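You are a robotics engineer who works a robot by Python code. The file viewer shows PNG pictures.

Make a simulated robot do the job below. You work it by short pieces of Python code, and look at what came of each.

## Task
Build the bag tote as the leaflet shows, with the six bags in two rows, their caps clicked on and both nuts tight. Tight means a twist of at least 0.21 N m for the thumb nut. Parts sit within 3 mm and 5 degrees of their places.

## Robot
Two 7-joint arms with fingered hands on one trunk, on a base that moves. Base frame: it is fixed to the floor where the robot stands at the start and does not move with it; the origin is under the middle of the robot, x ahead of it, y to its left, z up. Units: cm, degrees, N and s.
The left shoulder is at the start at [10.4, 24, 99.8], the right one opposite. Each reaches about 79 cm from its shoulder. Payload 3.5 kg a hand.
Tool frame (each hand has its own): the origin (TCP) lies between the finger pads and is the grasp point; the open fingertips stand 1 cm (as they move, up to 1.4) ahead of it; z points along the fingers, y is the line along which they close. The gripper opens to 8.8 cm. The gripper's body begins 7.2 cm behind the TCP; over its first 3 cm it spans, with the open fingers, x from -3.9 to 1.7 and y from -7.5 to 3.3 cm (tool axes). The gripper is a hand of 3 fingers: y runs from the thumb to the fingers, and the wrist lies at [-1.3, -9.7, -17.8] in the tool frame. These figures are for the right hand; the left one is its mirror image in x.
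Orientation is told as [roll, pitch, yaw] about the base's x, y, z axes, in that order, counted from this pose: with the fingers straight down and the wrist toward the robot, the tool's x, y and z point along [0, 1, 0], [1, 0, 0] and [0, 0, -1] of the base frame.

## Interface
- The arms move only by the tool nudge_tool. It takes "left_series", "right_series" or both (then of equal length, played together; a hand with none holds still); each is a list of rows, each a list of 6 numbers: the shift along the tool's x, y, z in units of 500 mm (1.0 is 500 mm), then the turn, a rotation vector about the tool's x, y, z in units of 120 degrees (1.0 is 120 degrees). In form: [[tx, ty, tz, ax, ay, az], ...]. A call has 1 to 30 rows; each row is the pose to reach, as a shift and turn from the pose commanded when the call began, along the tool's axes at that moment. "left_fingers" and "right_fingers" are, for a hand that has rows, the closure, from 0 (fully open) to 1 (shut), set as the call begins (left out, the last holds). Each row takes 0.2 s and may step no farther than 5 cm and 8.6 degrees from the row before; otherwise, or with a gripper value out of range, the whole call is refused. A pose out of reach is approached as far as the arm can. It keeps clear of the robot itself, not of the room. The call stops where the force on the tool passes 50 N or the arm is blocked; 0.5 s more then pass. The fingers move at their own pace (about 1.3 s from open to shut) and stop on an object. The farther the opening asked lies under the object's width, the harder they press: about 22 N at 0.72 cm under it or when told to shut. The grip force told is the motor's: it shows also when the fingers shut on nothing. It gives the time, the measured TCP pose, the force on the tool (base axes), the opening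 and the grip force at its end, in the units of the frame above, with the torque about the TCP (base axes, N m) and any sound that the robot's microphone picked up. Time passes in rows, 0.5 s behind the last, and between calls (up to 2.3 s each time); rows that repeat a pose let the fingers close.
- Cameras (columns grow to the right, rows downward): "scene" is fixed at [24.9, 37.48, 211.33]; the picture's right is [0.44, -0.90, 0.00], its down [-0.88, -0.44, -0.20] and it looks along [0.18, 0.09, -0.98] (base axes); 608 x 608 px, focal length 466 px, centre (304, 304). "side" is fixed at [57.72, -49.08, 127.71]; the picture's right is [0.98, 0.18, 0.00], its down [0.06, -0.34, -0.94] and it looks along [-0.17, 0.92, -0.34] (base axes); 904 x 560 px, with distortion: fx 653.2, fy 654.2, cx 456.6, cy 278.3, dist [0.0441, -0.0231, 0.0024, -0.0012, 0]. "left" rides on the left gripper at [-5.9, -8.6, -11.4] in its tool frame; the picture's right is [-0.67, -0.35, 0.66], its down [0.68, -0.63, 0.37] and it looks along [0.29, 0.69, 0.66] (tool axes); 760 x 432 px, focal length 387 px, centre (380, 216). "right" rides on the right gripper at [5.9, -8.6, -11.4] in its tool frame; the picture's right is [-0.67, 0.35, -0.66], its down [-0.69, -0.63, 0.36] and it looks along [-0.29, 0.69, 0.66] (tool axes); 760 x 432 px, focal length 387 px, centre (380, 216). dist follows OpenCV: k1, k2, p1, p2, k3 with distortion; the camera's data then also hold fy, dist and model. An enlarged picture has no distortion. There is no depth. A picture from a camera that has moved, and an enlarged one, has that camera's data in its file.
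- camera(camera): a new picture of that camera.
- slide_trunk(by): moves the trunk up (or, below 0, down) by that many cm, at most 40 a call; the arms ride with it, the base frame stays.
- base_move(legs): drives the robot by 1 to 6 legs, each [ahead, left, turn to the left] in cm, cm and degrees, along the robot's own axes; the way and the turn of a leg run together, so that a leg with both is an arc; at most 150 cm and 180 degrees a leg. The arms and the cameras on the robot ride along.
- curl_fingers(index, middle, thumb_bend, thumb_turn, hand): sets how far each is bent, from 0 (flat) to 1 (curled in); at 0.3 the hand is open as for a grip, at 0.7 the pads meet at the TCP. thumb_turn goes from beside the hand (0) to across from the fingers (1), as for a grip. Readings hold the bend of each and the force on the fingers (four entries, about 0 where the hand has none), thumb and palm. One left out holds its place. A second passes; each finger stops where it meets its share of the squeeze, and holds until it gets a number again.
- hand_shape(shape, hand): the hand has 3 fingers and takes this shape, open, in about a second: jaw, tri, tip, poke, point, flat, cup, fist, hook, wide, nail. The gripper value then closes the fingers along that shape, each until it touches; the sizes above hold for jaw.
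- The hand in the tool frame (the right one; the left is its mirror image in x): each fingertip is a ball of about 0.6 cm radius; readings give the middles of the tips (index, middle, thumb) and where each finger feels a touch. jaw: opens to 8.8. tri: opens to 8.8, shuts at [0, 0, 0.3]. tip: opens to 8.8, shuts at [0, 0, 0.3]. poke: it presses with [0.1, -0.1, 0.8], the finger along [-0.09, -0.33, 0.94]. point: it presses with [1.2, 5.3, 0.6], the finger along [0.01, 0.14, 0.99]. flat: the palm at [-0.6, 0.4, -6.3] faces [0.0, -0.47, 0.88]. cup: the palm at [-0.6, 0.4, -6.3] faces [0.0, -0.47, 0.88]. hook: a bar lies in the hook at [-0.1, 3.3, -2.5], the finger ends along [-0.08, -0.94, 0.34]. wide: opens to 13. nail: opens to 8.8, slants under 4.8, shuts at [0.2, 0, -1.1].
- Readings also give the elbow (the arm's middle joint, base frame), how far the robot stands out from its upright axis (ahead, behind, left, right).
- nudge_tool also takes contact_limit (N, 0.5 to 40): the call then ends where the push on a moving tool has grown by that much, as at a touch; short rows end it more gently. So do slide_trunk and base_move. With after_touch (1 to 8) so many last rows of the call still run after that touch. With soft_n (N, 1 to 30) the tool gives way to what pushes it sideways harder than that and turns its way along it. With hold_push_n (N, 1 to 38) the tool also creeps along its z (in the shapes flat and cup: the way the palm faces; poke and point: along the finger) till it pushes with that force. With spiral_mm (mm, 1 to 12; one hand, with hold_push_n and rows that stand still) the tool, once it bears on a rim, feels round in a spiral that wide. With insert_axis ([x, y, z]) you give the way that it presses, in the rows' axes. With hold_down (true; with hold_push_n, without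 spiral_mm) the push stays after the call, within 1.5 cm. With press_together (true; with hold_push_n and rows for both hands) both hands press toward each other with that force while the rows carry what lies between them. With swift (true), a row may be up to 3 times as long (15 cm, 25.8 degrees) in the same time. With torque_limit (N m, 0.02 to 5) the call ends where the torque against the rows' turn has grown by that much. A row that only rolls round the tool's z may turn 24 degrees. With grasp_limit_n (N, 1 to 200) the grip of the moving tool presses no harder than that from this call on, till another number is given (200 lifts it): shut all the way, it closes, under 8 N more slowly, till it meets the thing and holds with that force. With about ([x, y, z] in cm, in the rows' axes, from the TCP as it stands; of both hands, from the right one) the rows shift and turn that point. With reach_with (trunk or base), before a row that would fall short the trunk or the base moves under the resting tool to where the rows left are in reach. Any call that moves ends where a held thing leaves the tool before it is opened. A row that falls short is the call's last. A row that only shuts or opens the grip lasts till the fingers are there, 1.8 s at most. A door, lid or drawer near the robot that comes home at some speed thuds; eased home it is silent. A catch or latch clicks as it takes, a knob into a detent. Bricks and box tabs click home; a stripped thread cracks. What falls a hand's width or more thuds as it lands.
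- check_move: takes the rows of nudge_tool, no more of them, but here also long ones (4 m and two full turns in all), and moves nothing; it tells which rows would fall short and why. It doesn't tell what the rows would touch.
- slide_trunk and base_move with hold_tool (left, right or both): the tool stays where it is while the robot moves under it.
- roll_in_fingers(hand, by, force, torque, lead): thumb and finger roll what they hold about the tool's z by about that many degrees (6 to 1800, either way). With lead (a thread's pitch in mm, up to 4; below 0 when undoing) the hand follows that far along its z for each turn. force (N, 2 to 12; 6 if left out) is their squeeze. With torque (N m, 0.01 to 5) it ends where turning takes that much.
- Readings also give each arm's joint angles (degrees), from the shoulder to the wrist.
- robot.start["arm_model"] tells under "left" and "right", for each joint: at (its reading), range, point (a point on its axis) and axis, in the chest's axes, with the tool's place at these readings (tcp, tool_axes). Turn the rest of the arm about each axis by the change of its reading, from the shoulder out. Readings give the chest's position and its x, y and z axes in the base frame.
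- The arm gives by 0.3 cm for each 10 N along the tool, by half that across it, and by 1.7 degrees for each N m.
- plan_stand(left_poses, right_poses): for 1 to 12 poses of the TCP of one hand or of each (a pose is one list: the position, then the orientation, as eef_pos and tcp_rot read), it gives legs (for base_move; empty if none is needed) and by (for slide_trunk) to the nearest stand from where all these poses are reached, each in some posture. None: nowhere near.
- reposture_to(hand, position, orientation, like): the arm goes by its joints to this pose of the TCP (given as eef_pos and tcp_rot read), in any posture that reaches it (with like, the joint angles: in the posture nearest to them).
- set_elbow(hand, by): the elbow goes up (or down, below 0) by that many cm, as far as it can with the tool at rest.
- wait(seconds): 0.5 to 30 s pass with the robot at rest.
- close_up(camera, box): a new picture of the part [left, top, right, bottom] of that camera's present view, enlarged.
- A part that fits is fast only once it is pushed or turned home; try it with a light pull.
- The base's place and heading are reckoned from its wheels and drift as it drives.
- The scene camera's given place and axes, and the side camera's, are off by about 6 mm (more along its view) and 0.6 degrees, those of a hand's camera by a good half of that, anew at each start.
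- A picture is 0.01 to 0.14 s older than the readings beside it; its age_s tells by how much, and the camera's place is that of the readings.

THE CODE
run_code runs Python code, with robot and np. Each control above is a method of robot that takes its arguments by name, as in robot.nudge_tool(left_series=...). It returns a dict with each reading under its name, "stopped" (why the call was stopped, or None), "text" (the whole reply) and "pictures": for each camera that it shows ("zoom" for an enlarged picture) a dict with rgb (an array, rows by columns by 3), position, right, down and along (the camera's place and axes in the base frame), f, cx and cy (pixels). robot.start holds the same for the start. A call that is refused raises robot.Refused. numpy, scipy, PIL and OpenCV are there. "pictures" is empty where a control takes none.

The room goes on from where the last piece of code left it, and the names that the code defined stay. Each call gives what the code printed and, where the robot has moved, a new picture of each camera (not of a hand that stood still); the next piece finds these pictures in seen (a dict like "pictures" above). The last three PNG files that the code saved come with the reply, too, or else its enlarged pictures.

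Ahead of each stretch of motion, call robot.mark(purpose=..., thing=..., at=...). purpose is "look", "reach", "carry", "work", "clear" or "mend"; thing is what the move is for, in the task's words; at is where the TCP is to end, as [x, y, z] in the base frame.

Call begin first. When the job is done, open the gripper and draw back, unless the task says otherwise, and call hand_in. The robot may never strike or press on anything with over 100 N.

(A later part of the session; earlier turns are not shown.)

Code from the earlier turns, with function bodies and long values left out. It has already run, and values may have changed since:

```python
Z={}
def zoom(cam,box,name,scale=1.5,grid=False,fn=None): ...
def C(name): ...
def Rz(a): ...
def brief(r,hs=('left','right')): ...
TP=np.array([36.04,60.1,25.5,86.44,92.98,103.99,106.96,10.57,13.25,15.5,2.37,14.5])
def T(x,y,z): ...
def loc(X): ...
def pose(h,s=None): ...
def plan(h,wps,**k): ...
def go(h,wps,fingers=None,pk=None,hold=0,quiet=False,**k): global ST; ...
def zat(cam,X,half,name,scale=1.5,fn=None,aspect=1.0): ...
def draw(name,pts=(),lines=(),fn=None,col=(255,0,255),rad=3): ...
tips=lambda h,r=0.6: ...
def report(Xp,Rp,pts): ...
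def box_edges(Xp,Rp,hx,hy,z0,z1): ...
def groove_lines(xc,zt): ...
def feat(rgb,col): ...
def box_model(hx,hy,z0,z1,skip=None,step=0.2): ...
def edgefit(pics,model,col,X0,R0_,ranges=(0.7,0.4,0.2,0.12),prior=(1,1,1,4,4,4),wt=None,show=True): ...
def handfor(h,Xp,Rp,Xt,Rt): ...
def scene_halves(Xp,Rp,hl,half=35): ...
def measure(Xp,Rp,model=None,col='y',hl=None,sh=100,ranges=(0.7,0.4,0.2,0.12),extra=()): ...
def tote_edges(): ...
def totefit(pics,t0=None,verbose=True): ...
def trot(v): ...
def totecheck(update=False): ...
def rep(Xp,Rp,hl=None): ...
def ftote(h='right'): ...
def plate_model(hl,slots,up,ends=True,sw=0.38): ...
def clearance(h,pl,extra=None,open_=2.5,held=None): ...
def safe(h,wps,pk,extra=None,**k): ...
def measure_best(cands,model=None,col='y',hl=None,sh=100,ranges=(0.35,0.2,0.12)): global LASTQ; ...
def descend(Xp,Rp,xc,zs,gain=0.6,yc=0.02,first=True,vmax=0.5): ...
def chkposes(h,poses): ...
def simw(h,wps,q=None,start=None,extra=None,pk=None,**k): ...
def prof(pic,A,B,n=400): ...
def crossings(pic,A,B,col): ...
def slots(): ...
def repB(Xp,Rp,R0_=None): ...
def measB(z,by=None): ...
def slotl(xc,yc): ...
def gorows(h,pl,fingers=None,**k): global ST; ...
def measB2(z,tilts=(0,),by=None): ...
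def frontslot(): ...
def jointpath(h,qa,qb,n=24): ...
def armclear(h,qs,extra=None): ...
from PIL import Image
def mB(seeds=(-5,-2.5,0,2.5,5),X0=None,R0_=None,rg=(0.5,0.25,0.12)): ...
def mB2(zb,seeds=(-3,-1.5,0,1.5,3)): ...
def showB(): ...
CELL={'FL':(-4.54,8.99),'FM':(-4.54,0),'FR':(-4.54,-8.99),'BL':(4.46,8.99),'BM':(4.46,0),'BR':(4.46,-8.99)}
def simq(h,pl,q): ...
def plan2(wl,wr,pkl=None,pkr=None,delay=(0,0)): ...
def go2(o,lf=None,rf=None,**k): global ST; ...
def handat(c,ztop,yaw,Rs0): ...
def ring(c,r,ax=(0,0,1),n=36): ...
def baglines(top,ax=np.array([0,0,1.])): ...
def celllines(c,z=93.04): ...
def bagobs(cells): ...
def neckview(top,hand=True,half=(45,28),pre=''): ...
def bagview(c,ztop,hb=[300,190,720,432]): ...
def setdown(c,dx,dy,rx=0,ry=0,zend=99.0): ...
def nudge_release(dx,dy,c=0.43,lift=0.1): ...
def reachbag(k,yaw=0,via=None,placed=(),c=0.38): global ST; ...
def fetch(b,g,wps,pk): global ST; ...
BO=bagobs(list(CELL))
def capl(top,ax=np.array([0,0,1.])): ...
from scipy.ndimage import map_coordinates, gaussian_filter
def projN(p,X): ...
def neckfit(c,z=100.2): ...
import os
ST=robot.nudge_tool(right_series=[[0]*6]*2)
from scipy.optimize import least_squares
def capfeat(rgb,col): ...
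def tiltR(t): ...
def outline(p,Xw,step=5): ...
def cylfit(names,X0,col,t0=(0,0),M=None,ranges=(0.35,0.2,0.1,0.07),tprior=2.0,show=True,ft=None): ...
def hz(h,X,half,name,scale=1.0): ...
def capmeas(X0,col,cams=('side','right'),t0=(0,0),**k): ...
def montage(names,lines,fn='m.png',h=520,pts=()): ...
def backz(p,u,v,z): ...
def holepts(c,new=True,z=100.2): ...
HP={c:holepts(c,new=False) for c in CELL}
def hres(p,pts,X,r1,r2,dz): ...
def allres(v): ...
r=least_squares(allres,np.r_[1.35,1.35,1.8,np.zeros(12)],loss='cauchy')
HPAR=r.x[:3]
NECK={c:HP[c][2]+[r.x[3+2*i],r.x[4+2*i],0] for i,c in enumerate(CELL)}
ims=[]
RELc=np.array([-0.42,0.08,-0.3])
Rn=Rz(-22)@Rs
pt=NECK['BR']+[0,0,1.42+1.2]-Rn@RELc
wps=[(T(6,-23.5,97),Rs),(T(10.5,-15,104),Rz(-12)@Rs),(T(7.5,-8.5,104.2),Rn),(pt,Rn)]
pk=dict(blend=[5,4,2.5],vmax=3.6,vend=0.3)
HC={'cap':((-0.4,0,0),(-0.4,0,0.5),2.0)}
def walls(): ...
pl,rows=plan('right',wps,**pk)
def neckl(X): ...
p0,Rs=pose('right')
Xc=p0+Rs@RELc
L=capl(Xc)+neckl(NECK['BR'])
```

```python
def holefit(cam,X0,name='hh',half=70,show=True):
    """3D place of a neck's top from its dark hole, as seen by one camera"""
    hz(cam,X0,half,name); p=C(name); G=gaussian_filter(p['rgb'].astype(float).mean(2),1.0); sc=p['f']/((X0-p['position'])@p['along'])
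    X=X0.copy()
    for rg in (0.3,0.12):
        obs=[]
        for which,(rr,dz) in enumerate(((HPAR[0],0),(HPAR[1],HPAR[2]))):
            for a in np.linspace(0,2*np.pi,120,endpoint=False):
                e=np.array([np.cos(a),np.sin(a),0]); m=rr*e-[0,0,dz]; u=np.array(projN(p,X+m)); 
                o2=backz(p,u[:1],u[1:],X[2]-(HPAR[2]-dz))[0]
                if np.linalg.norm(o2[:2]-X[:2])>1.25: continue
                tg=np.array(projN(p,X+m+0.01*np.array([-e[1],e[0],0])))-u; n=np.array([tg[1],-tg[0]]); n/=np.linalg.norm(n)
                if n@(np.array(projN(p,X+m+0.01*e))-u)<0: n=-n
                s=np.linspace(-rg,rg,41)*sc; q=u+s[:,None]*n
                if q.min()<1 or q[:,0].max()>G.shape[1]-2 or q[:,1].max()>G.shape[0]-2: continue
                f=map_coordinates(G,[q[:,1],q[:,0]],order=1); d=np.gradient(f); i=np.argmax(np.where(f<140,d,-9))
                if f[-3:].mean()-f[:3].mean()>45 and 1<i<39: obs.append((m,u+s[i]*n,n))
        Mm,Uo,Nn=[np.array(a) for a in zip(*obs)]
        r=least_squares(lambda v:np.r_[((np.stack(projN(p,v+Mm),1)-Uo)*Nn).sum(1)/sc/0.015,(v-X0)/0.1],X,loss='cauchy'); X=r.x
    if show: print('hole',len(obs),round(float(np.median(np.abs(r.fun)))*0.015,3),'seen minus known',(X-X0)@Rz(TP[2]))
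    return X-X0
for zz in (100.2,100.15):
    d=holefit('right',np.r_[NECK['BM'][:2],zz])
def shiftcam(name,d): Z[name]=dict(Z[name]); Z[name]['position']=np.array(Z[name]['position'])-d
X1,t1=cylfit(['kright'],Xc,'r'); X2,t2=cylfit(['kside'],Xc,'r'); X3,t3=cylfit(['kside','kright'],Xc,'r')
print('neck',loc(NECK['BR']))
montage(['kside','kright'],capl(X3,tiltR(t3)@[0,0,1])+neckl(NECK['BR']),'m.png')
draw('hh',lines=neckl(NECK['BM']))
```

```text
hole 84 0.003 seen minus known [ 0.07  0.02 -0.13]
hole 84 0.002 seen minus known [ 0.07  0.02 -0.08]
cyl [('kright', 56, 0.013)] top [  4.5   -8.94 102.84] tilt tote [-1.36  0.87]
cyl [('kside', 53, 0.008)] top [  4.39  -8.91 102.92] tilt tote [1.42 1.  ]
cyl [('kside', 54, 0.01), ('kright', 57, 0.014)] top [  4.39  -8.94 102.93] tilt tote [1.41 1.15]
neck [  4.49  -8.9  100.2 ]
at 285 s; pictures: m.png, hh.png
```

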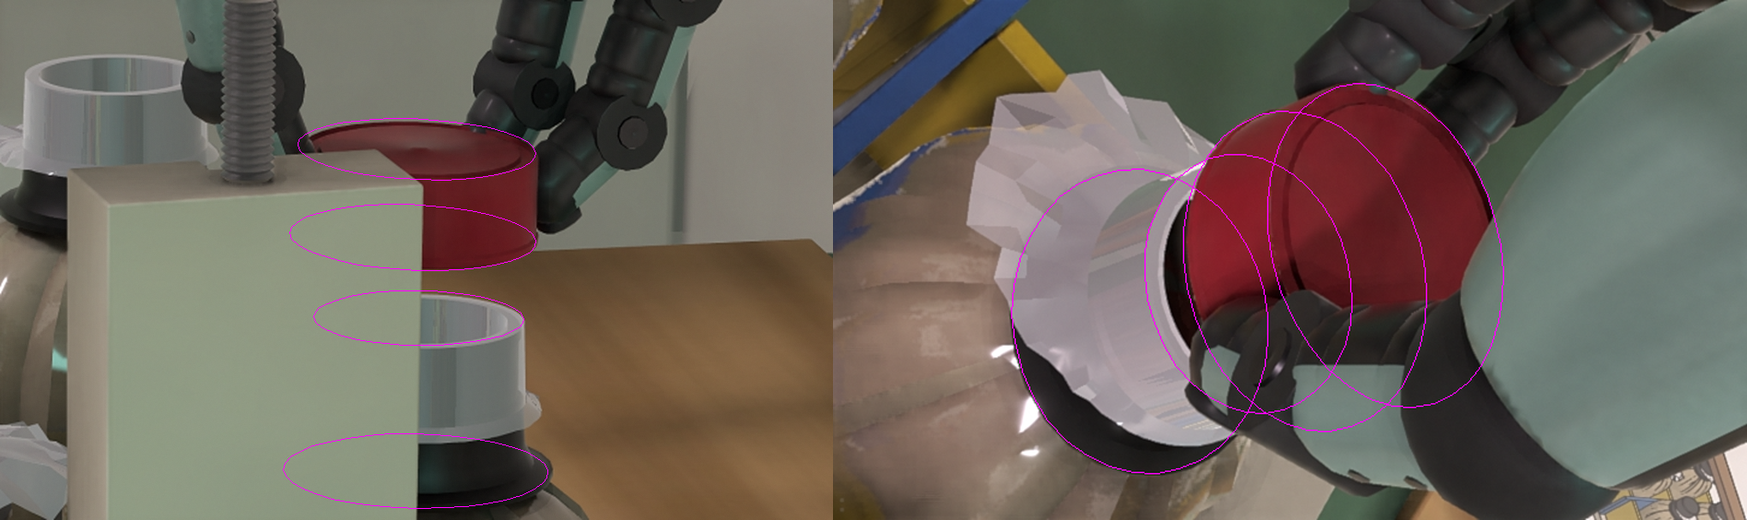

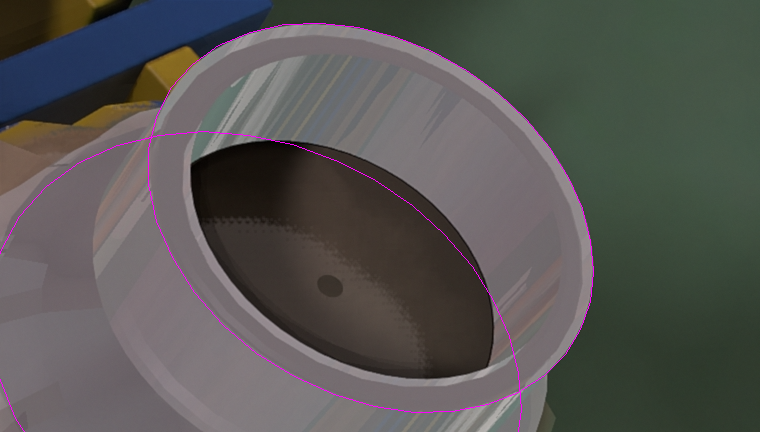

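```python
def capdown(Xc,tc,neck,frac=0.6,lim=3.0,zend=100.1,extra=(0,0)):
    p0,Rs=pose('right'); bot=Xc+tiltR(tc)@[0,0,-1.2]; Rc=tiltR(-np.array(tc)*frac)
    d=np.r_[neck[:2]-bot[:2],0]+Rz(TP[2])@np.r_[extra,0]; print('shift',d@Rz(TP[2]))
    p1=bot+Rc@(p0-bot)+d; Rn=Rc@Rs; trav=Xc[2]-zend
    robot.mark(purpose='carry',thing='cap',at=[float(v) for v in p1-[0,0,trav]])
    zs=np.r_[0.15,np.linspace(0.45,trav,int(np.ceil((trav-0.45)/0.3))+1)]
    gorows('right',[(p1-[0,0,z],Rn) for z in zs],contact_limit=lim); brief(ST,('right',))
    print('cap top now about',Xc[2]-(p0[2]-pose('right')[0][2]))
    return p0,Rs
RELc=Rs.T@(X3-p0)
capdown(X3,t3,NECK['BR'])
p0,Rs=pose('right'); Xc,tc=capmeas(p0+Rs@RELc,'r')
montage(['kside','kright'],capl(Xc,tiltR(tc)@[0,0,1])+neckl(NECK['BR']),'m.png')
```

```text
shift [0.12 0.01 0.  ]
stopped: stopped in row 7 (right hand): the force on the tool changed by as much as was asked; the commanded pose now lies on the row's line, as far along as the tool got | clock 286.7
right [43.74, 54.71, 101.04] [-1.1, -0.5, 33.0] F [-0.4, 0.3, 1.9] T [0.03, 0.04, 0.03] w 2.53 g 22.2 q [99.7, 38.7, -92.6, 107.7, 77.9, -79.3, 112.9] el [41.68, 22.02, 128.03]
  >> right joints allow a turn about the tool's z of: [80.0, -150.0] | stopped in row 7 (right hand): the force on the tool changed by as much as was asked; the commanded pose now lies on the row's line, as far along as the tool got
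cap top now about 101.24459426294435
cyl [('kside', 54, 0.01), ('kright', 80, 0.007)] top [  4.47  -8.98 101.55] tilt tote [0.91 0.44]
in tool [-0.51 -0.06 -0.5 ] axis [-0.04  0.01 -1.  ]
at 287 s; pictures: scene, right, side, m.png
```

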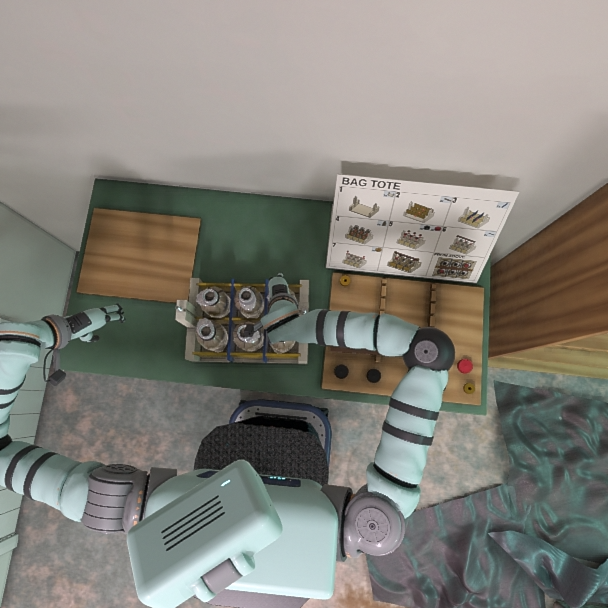

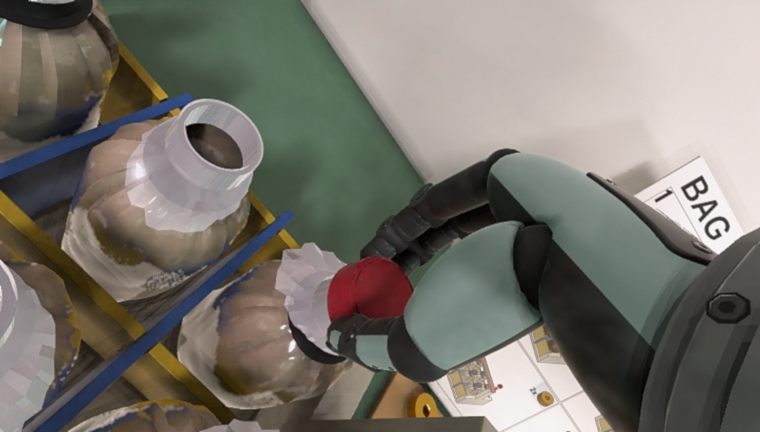

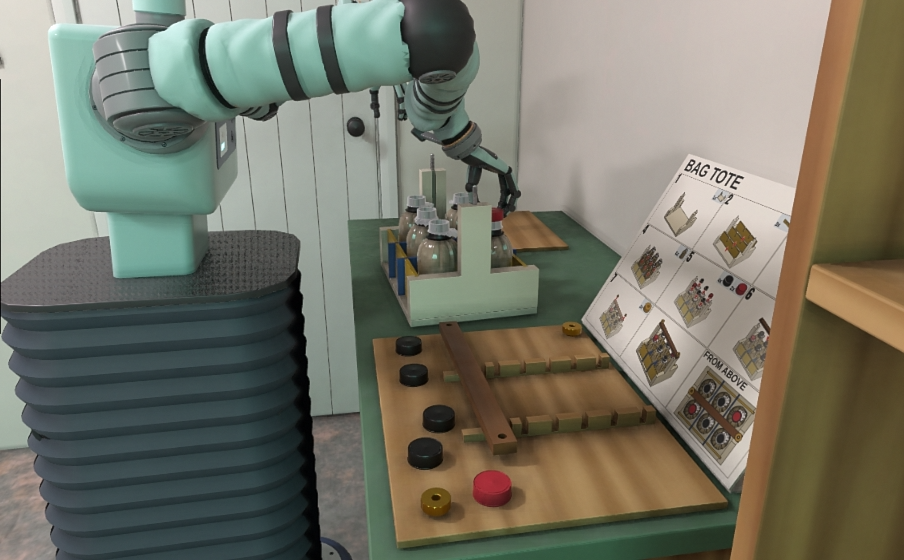

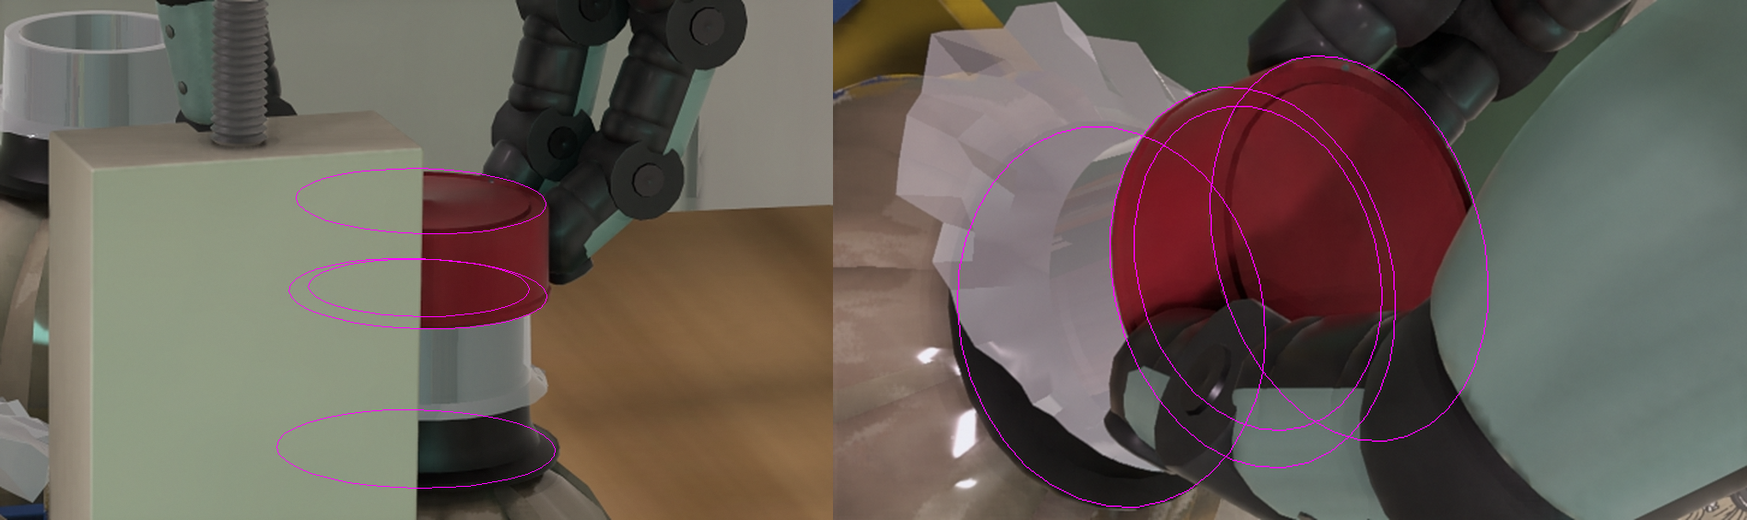

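```python
zoom('side',[665,268,725,328],'lf1',1.3)
zoom('side',[630,325,690,385],'lf2',1.3)
zoom('scene',[385,222,437,274],'lf3',1.6)
print(ST['text'])
```

```text
clock: 286.7
left_eef_pos: [18.85, 82.1, 113.01]
left_tcp_rot: [0.0, -0.1, -22.0]
left_ft_force: [0.5, 0.4, 0.4]
left_ft_torque: [-0.01, 0.01, 0.0]
left_width: 5.1
left_gripper_force: 0.1
left_shape: jaw
left_bend: [0.47, 0.47, 0.47, 1.0]
left_finger forces: [0.1, 0.1, 0.0, 0.0, 0.1, 0.1]
left_fingertips: [[-0.49, 3.15, 0.41], [0.9, 3.12, 0.28], [0.0, -3.27, 0.3]]
left_joint angles: [9.1, 75.2, 26.6, 124.2, 132.9, -105.2, 26.4]
left_elbow: [-13.46, 89.39, 115.09]
right_eef_pos: [43.74, 54.71, 101.04]
right_tcp_rot: [-1.1, -0.5, 33.0]
right_ft_force: [-0.4, 0.3, 1.9]
right_ft_torque: [0.03, 0.04, 0.03]
right_width: 2.53
right_gripper_force: 22.2
right_shape: jaw
right_bend: [0.6, 0.57, 0.57, 1.0]
right_finger forces: [13.3, 10.9, 0.0, 0.1, 21.1, 0.0]
right_fingertips: [[0.4, 1.84, 0.34], [-1.09, 2.1, 0.31], [-0.06, -2.05, 0.18]]
right_touch: [[0.23, 1.6, 0.29], [-0.88, 1.82, 0.28], [-0.04, -1.68, 0.11]]
right_joint angles: [99.7, 38.7, -92.6, 107.7, 77.9, -79.3, 112.9]
right_elbow: [41.68, 22.02, 128.03]
right joints allow a turn about the tool's z of: [80.0, -150.0]
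trunk travel left (down, up): [-28.9, 16.5]
robot x, y, heading: [-1.01, 36.82, 21.5]
stands out: [53.8, 24.6, 60.7, 35.9]
chest position: [-1.91, 37.0, 121.38]
chest axes: [[0.9276, 0.3659, -0.076], [-0.367, 0.9302, -0.0015], [0.0702, 0.0293, 0.9971]]
stopped in row 7 (right hand): the force on the tool changed by as much as was asked; the commanded pose now lies on the row's line, as far along as the tool got
at 287 s; pictures: lf1.png, lf2.png, lf3.png
```

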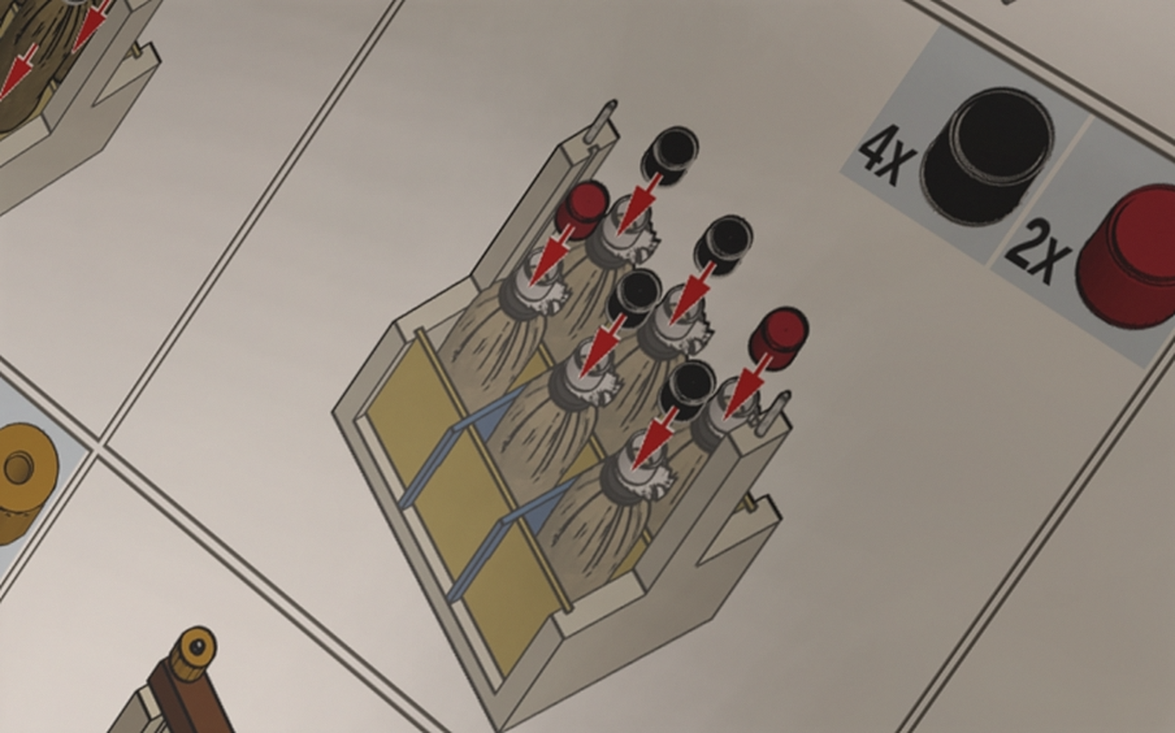

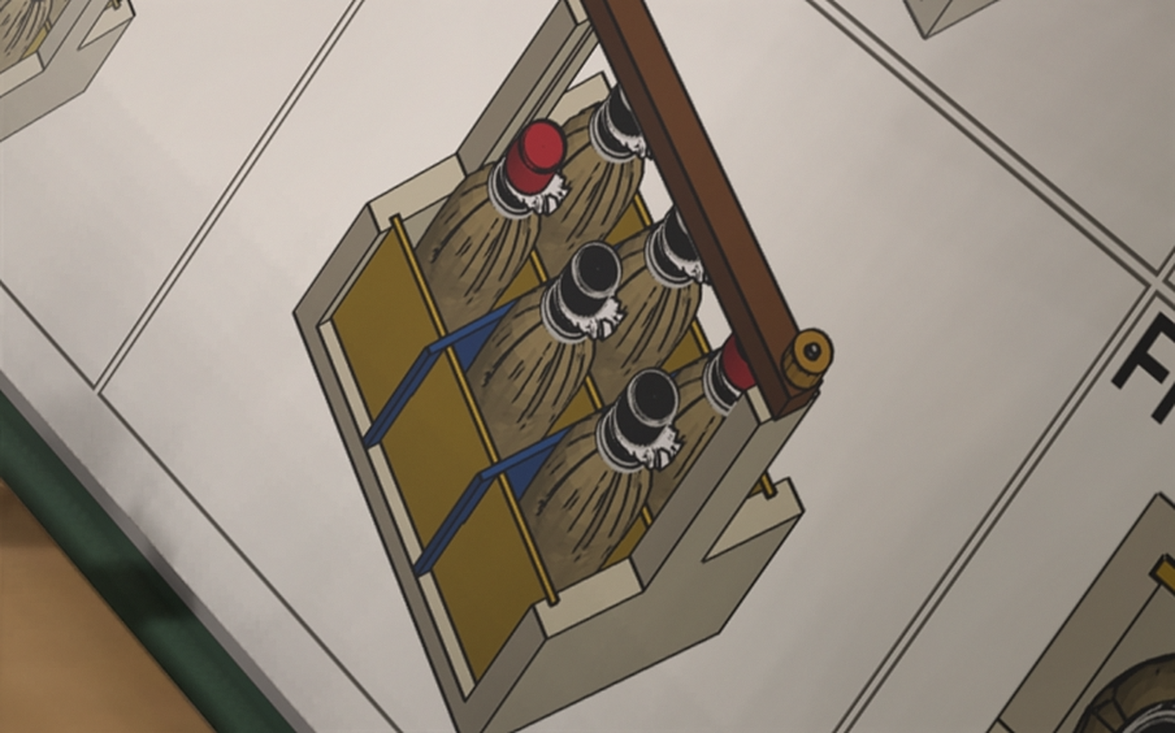

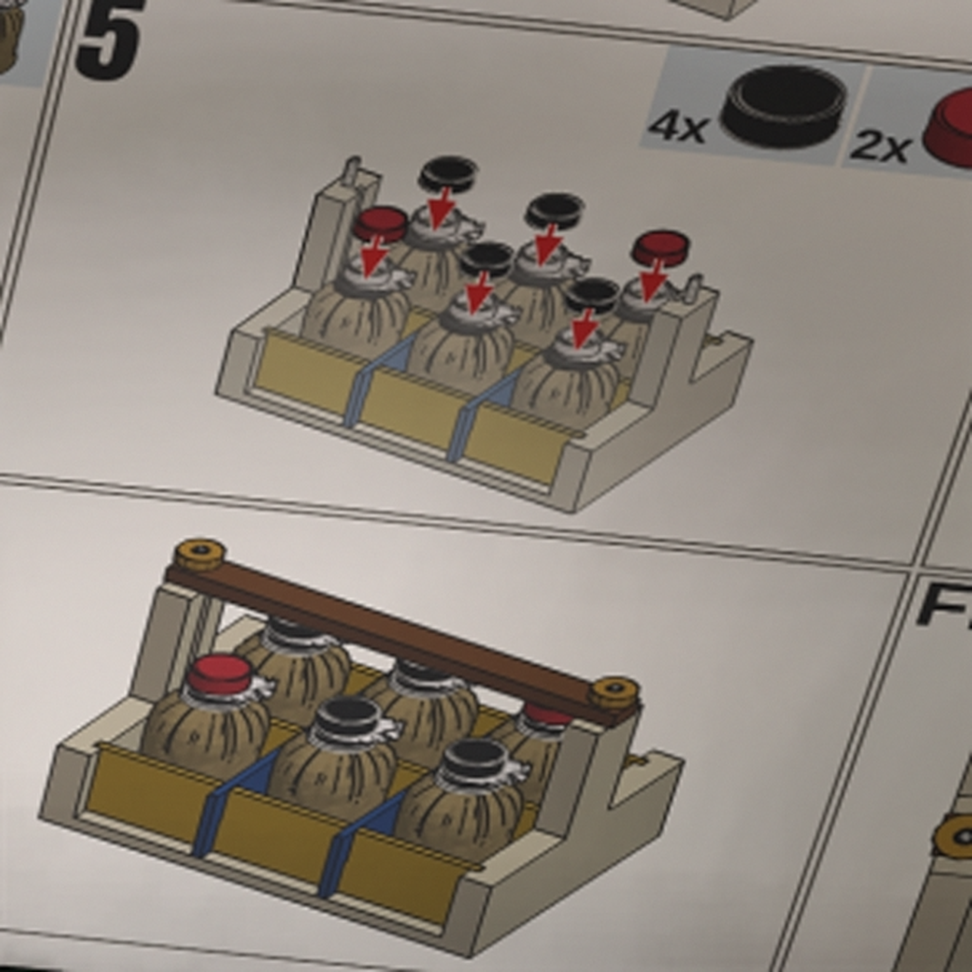

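```python
p0,Rs=pose('right')
robot.mark(purpose='work',thing='red cap',at=[float(v) for v in p0-[0,0,1.2]])
gorows('right',[(p0-[0,0,z],Rs) for z in np.arange(0.15,1.3,0.15)],contact_limit=7); brief(ST,('right',)); print(ST['right_fingertips'],ST['right_finger forces'])
p0,Rs=pose('right'); Xc,tc=capmeas(p0+Rs@np.array([-0.5,-0.05,-0.55]),'r')
montage(['kside','kright'],capl(Xc,tiltR(tc)@[0,0,1])+neckl(NECK['BR']),'m.png')
```

```text
stopped: stopped in row 4 (right hand): the force on the tool changed by as much as was asked; the commanded pose now lies on the row's line, as far along as the tool got | clock 288.1
right [43.76, 54.71, 101.0] [-1.1, -0.6, 33.0] F [0.0, 0.6, 2.4] T [0.0, -0.01, 0.02] w 2.53 g 22.0 q [99.6, 38.6, -92.6, 107.6, 77.8, -79.3, 112.9] el [41.68, 22.02, 128.03]
  >> right joints allow a turn about the tool's z of: [80.0, -160.0] | stopped in row 4 (right hand): the force on the tool changed by as much as was asked; the commanded pose now lies on the row's line, as far along as the tool got
[[0.43, 1.77, 0.32], [-1.09, 2.1, 0.31], [-0.11, -1.98, 0.17]] [13.9, 10.4, 0.0, 0.0, 21.1, 0.0]
cyl [('kside', 61, 0.016), ('kright', 78, 0.014)] top [  4.55  -8.95 101.53] tilt tote [2.79 1.43]
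in tool [-0.48  0.01 -0.52] axis [-0.07  0.03 -1.  ]
at 288 s; pictures: scene, side, m.png
```

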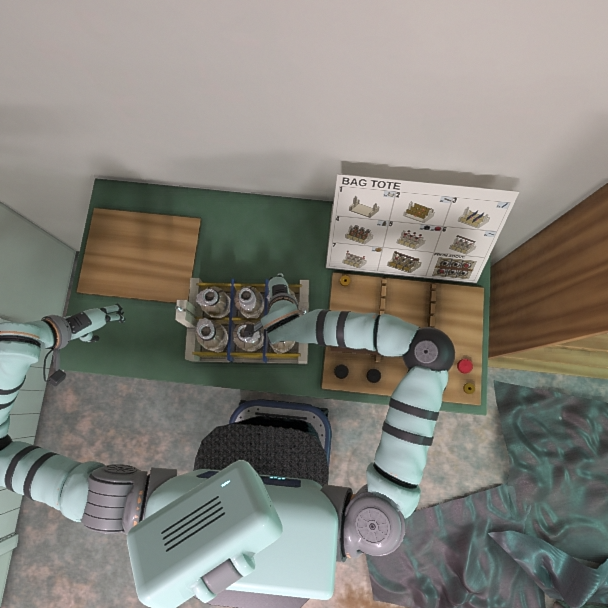

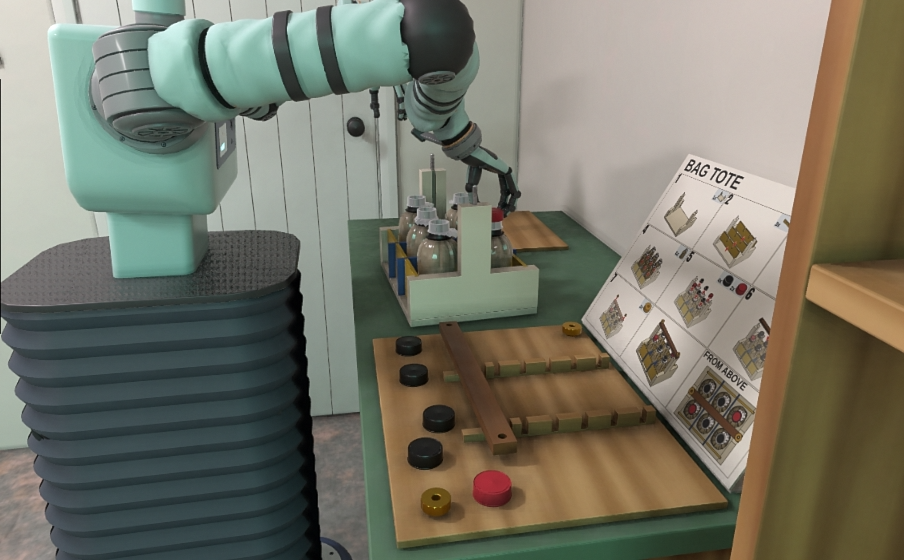

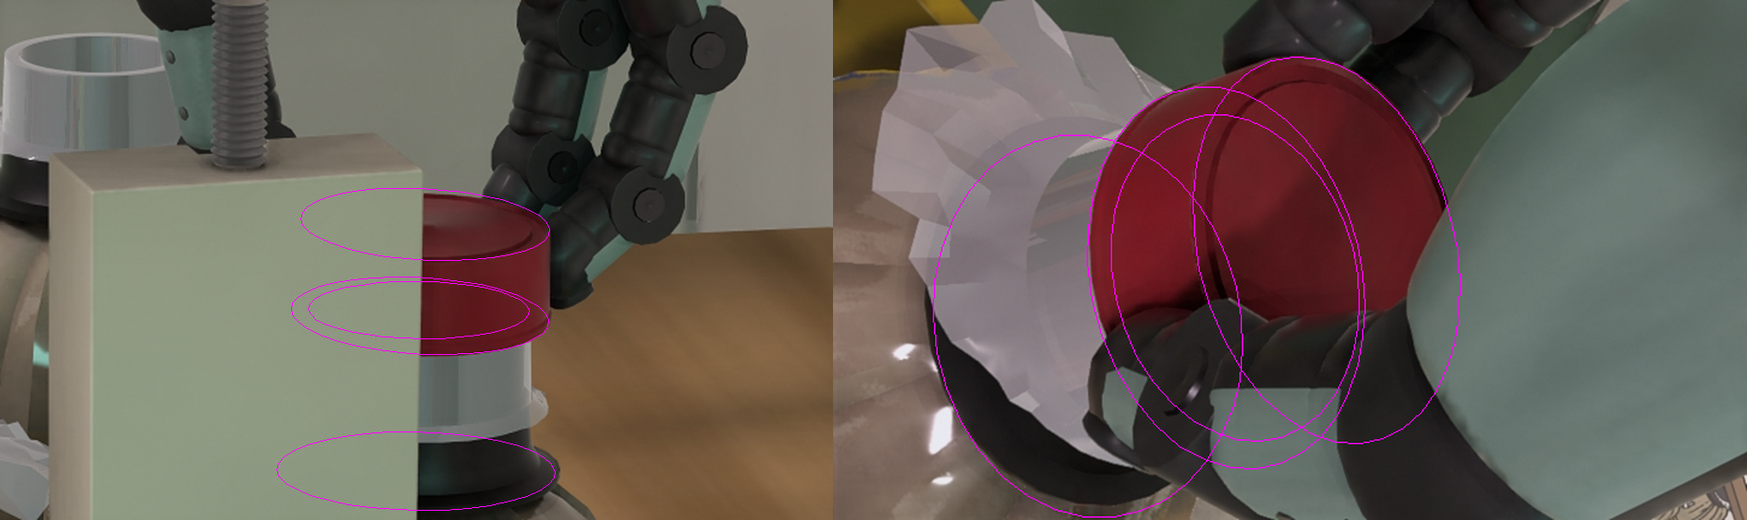

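```python
nk=NECK['BR']-[0,0,0.05]
d=holefit('right',np.r_[NECK['BM'][:2],100.15])
hz('right',nk-[0,0,0.6],75,'kr2',1.8); hz('side',nk+[1,0,0],18,'ks2',1.2)
L=capl(Xc,tiltR(tc)@[0,0,1])+ring(nk,1.65)+ring(nk-[0,0,1.3],1.65)+ring(nk-[0,0,2.45],2.1)
draw('kr2',lines=L); draw('ks2',lines=L)
Image.fromarray(Z['kr2']['rgb']).resize((1368,778),Image.LANCZOS).save('raw.png')
```

```text
hole 82 0.002 seen minus known [ 0.13  0.16 -0.08]
at 288 s; pictures: kr2.png, ks2.png, raw.png
```

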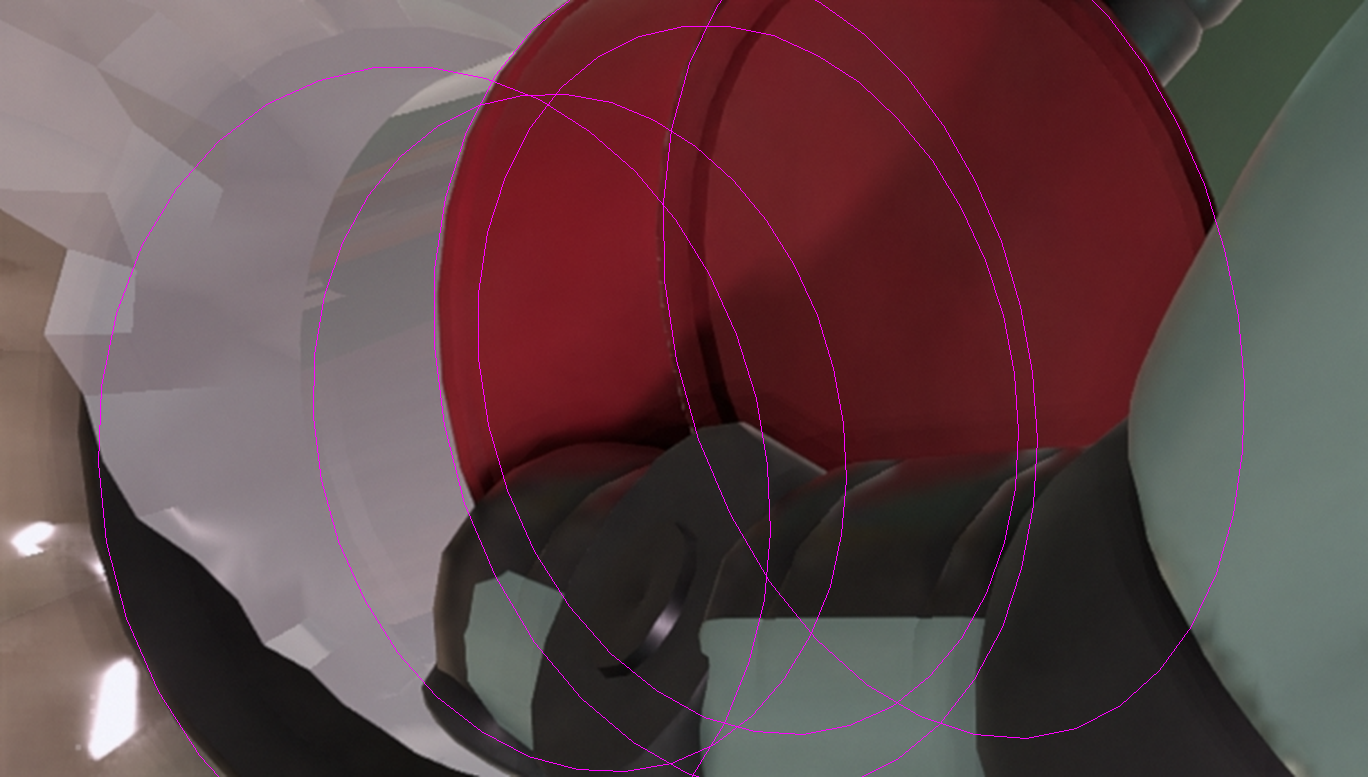

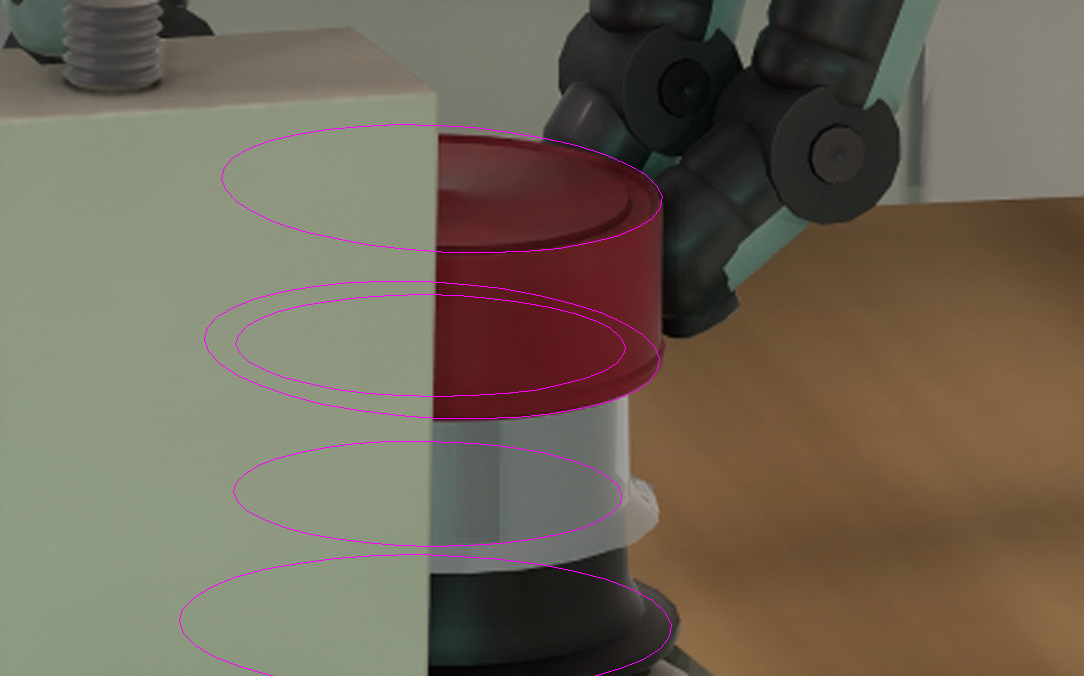

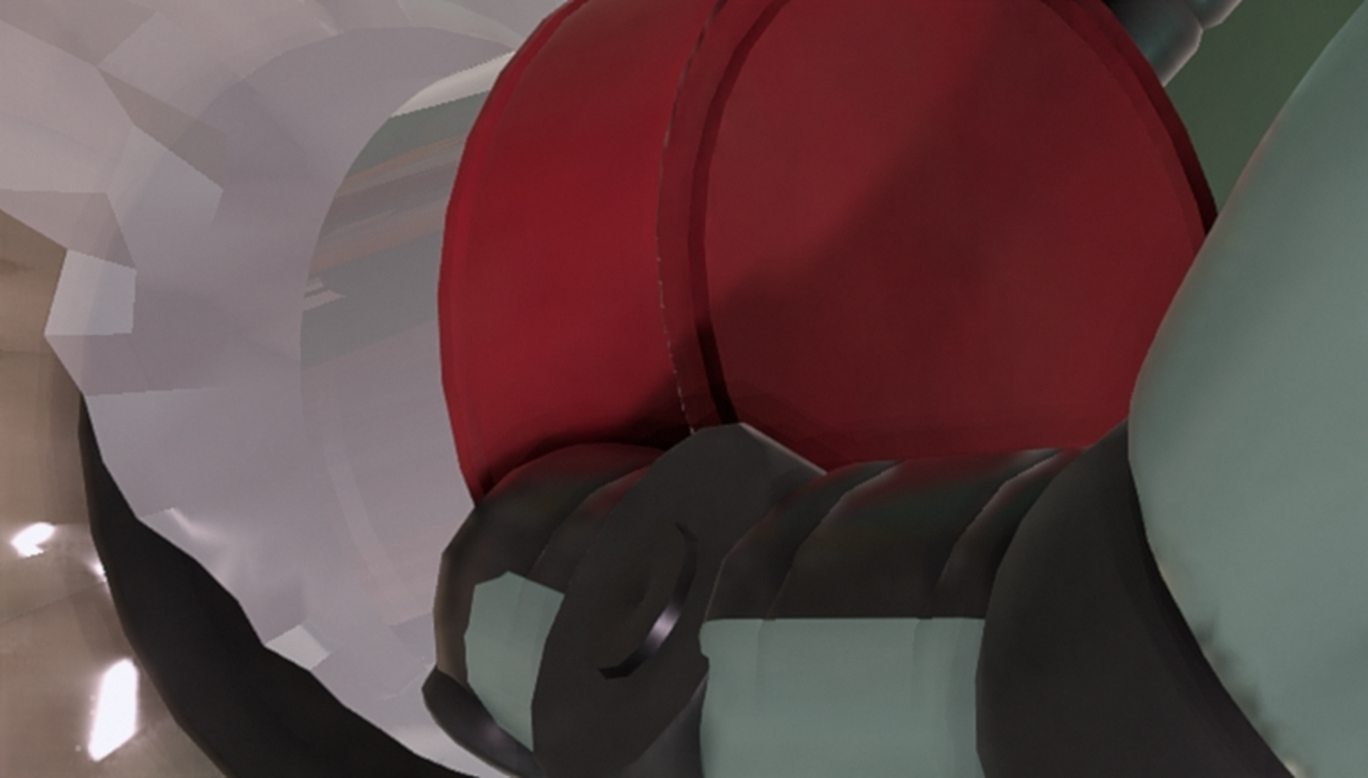

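```python
for c in NECK: NECK[c]=HP[c][2]+[r.x[3+2*list(CELL).index(c)],r.x[4+2*list(CELL).index(c)],0] if False else NECK[c]
def capmeas2(X0,col,ref,t0=(0,0),cams=('side','right'),**k):
    """ref: callable giving 'seen minus known' for the right hand camera"""
    H={'side':38,'right':110,'left':50,'scene':25}
    d=ref()
    for c in cams: hz(c,X0+[0,0,-1.2],H[c],'k'+c)
    shiftcam('kright',d)
    X,t=cylfit(['k'+c for c in cams],X0,col,t0,**k); return X,t
def showcap(X,t,c,cams=('side','right')):
    nk=NECK[c]; bot=X+tiltR(t)@[0,0,-1.4]; print('cap bottom minus neck',(bot-nk)@Rz(TP[2]))
    montage(['k'+a for a in cams],capl(X,tiltR(t)@[0,0,1])+ring(nk,1.65)+ring(nk-[0,0,1.3],1.65)+ring(nk-[0,0,2.5],2.12),'m.png',h=560)
Xc,tc=capmeas2(Xc,'r',lambda:holefit('right',NECK['BM']))
showcap(Xc,tc,'BR')
```

```text
hole 82 0.002 seen minus known [ 0.13  0.16 -0.13]
cyl [('kside', 62, 0.015), ('kright', 78, 0.016)] top [  4.48  -9.13 101.58] tilt tote [2.77 1.45]
cap bottom minus neck [-0.04 -0.16 -0.02]
at 288 s; pictures: m.png
```

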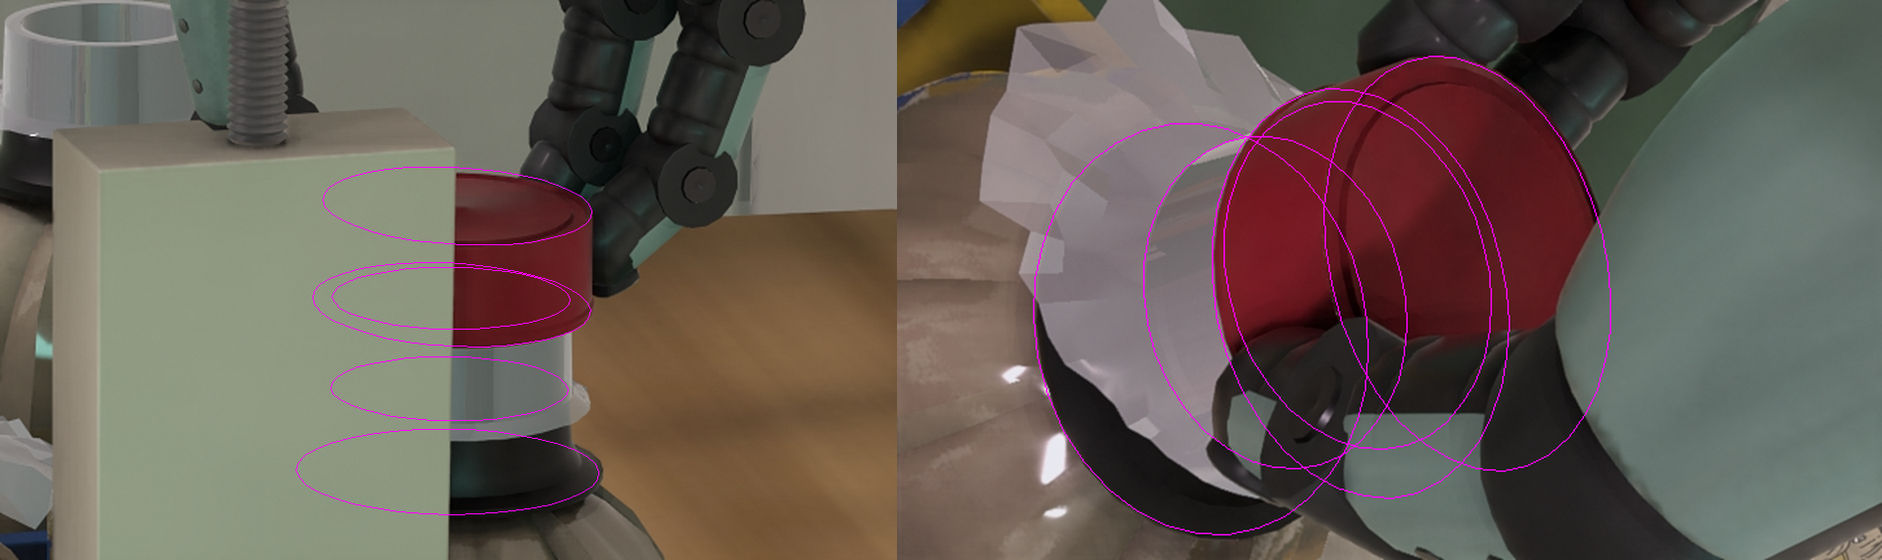

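```python
p0,Rs=pose('right'); d=Rz(TP[2])@np.array([0.05,0.19,0])
robot.mark(purpose='mend',thing='red cap',at=[float(v) for v in p0+d-[0,0,1.0]])
pl=[(p0+d*t+[0,0,z],Rs) for t,z in ((0,0.25),(1,0.3),(1,0.15),(1,-0.1),(1,-0.4),(1,-0.7),(1,-1.0),(1,-1.3))]
gorows('right',pl,contact_limit=6); brief(ST,('right',)); print(ST['right_fingertips'],ST['right_finger forces'])
p0,Rs=pose('right'); Xc,tc=capmeas2(p0+Rs@np.array([-0.5,0,-0.45]),'r',lambda:holefit('right',NECK['BM']))
showcap(Xc,tc,'BR')
```

```text
stopped: stopped in row 7 (right hand): the force on the tool changed by as much as was asked; the commanded pose now lies on the row's line, as far along as the tool got | clock 289.9
right [43.68, 55.09, 101.14] [-1.1, -0.5, 33.0] F [0.2, -0.6, 0.7] T [-0.03, 0.0, 0.01] w 2.52 g 22.2 q [99.7, 38.0, -92.4, 107.0, 78.1, -79.5, 112.9] el [41.56, 22.19, 128.06]
  >> right joints allow a turn about the tool's z of: [80.0, -160.0] | stopped in row 7 (right hand): the force on the tool changed by as much as was asked; the commanded pose now lies on the row's line, as far along as the tool got
[[0.43, 1.77, 0.32], [-0.86, 2.14, 0.34], [-0.11, -1.98, 0.17]] [13.2, 11.0, 0.1, 0.0, 21.3, 0.0]
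hole 83 0.001 seen minus known [ 0.    0.04 -0.14]
cyl [('kside', 61, 0.011), ('kright', 73, 0.02)] top [  4.62  -8.85 101.62] tilt tote [0.81 1.61]
cap bottom minus neck [0.09 0.07 0.02]
at 290 s; pictures: scene, right, side, m.png
```

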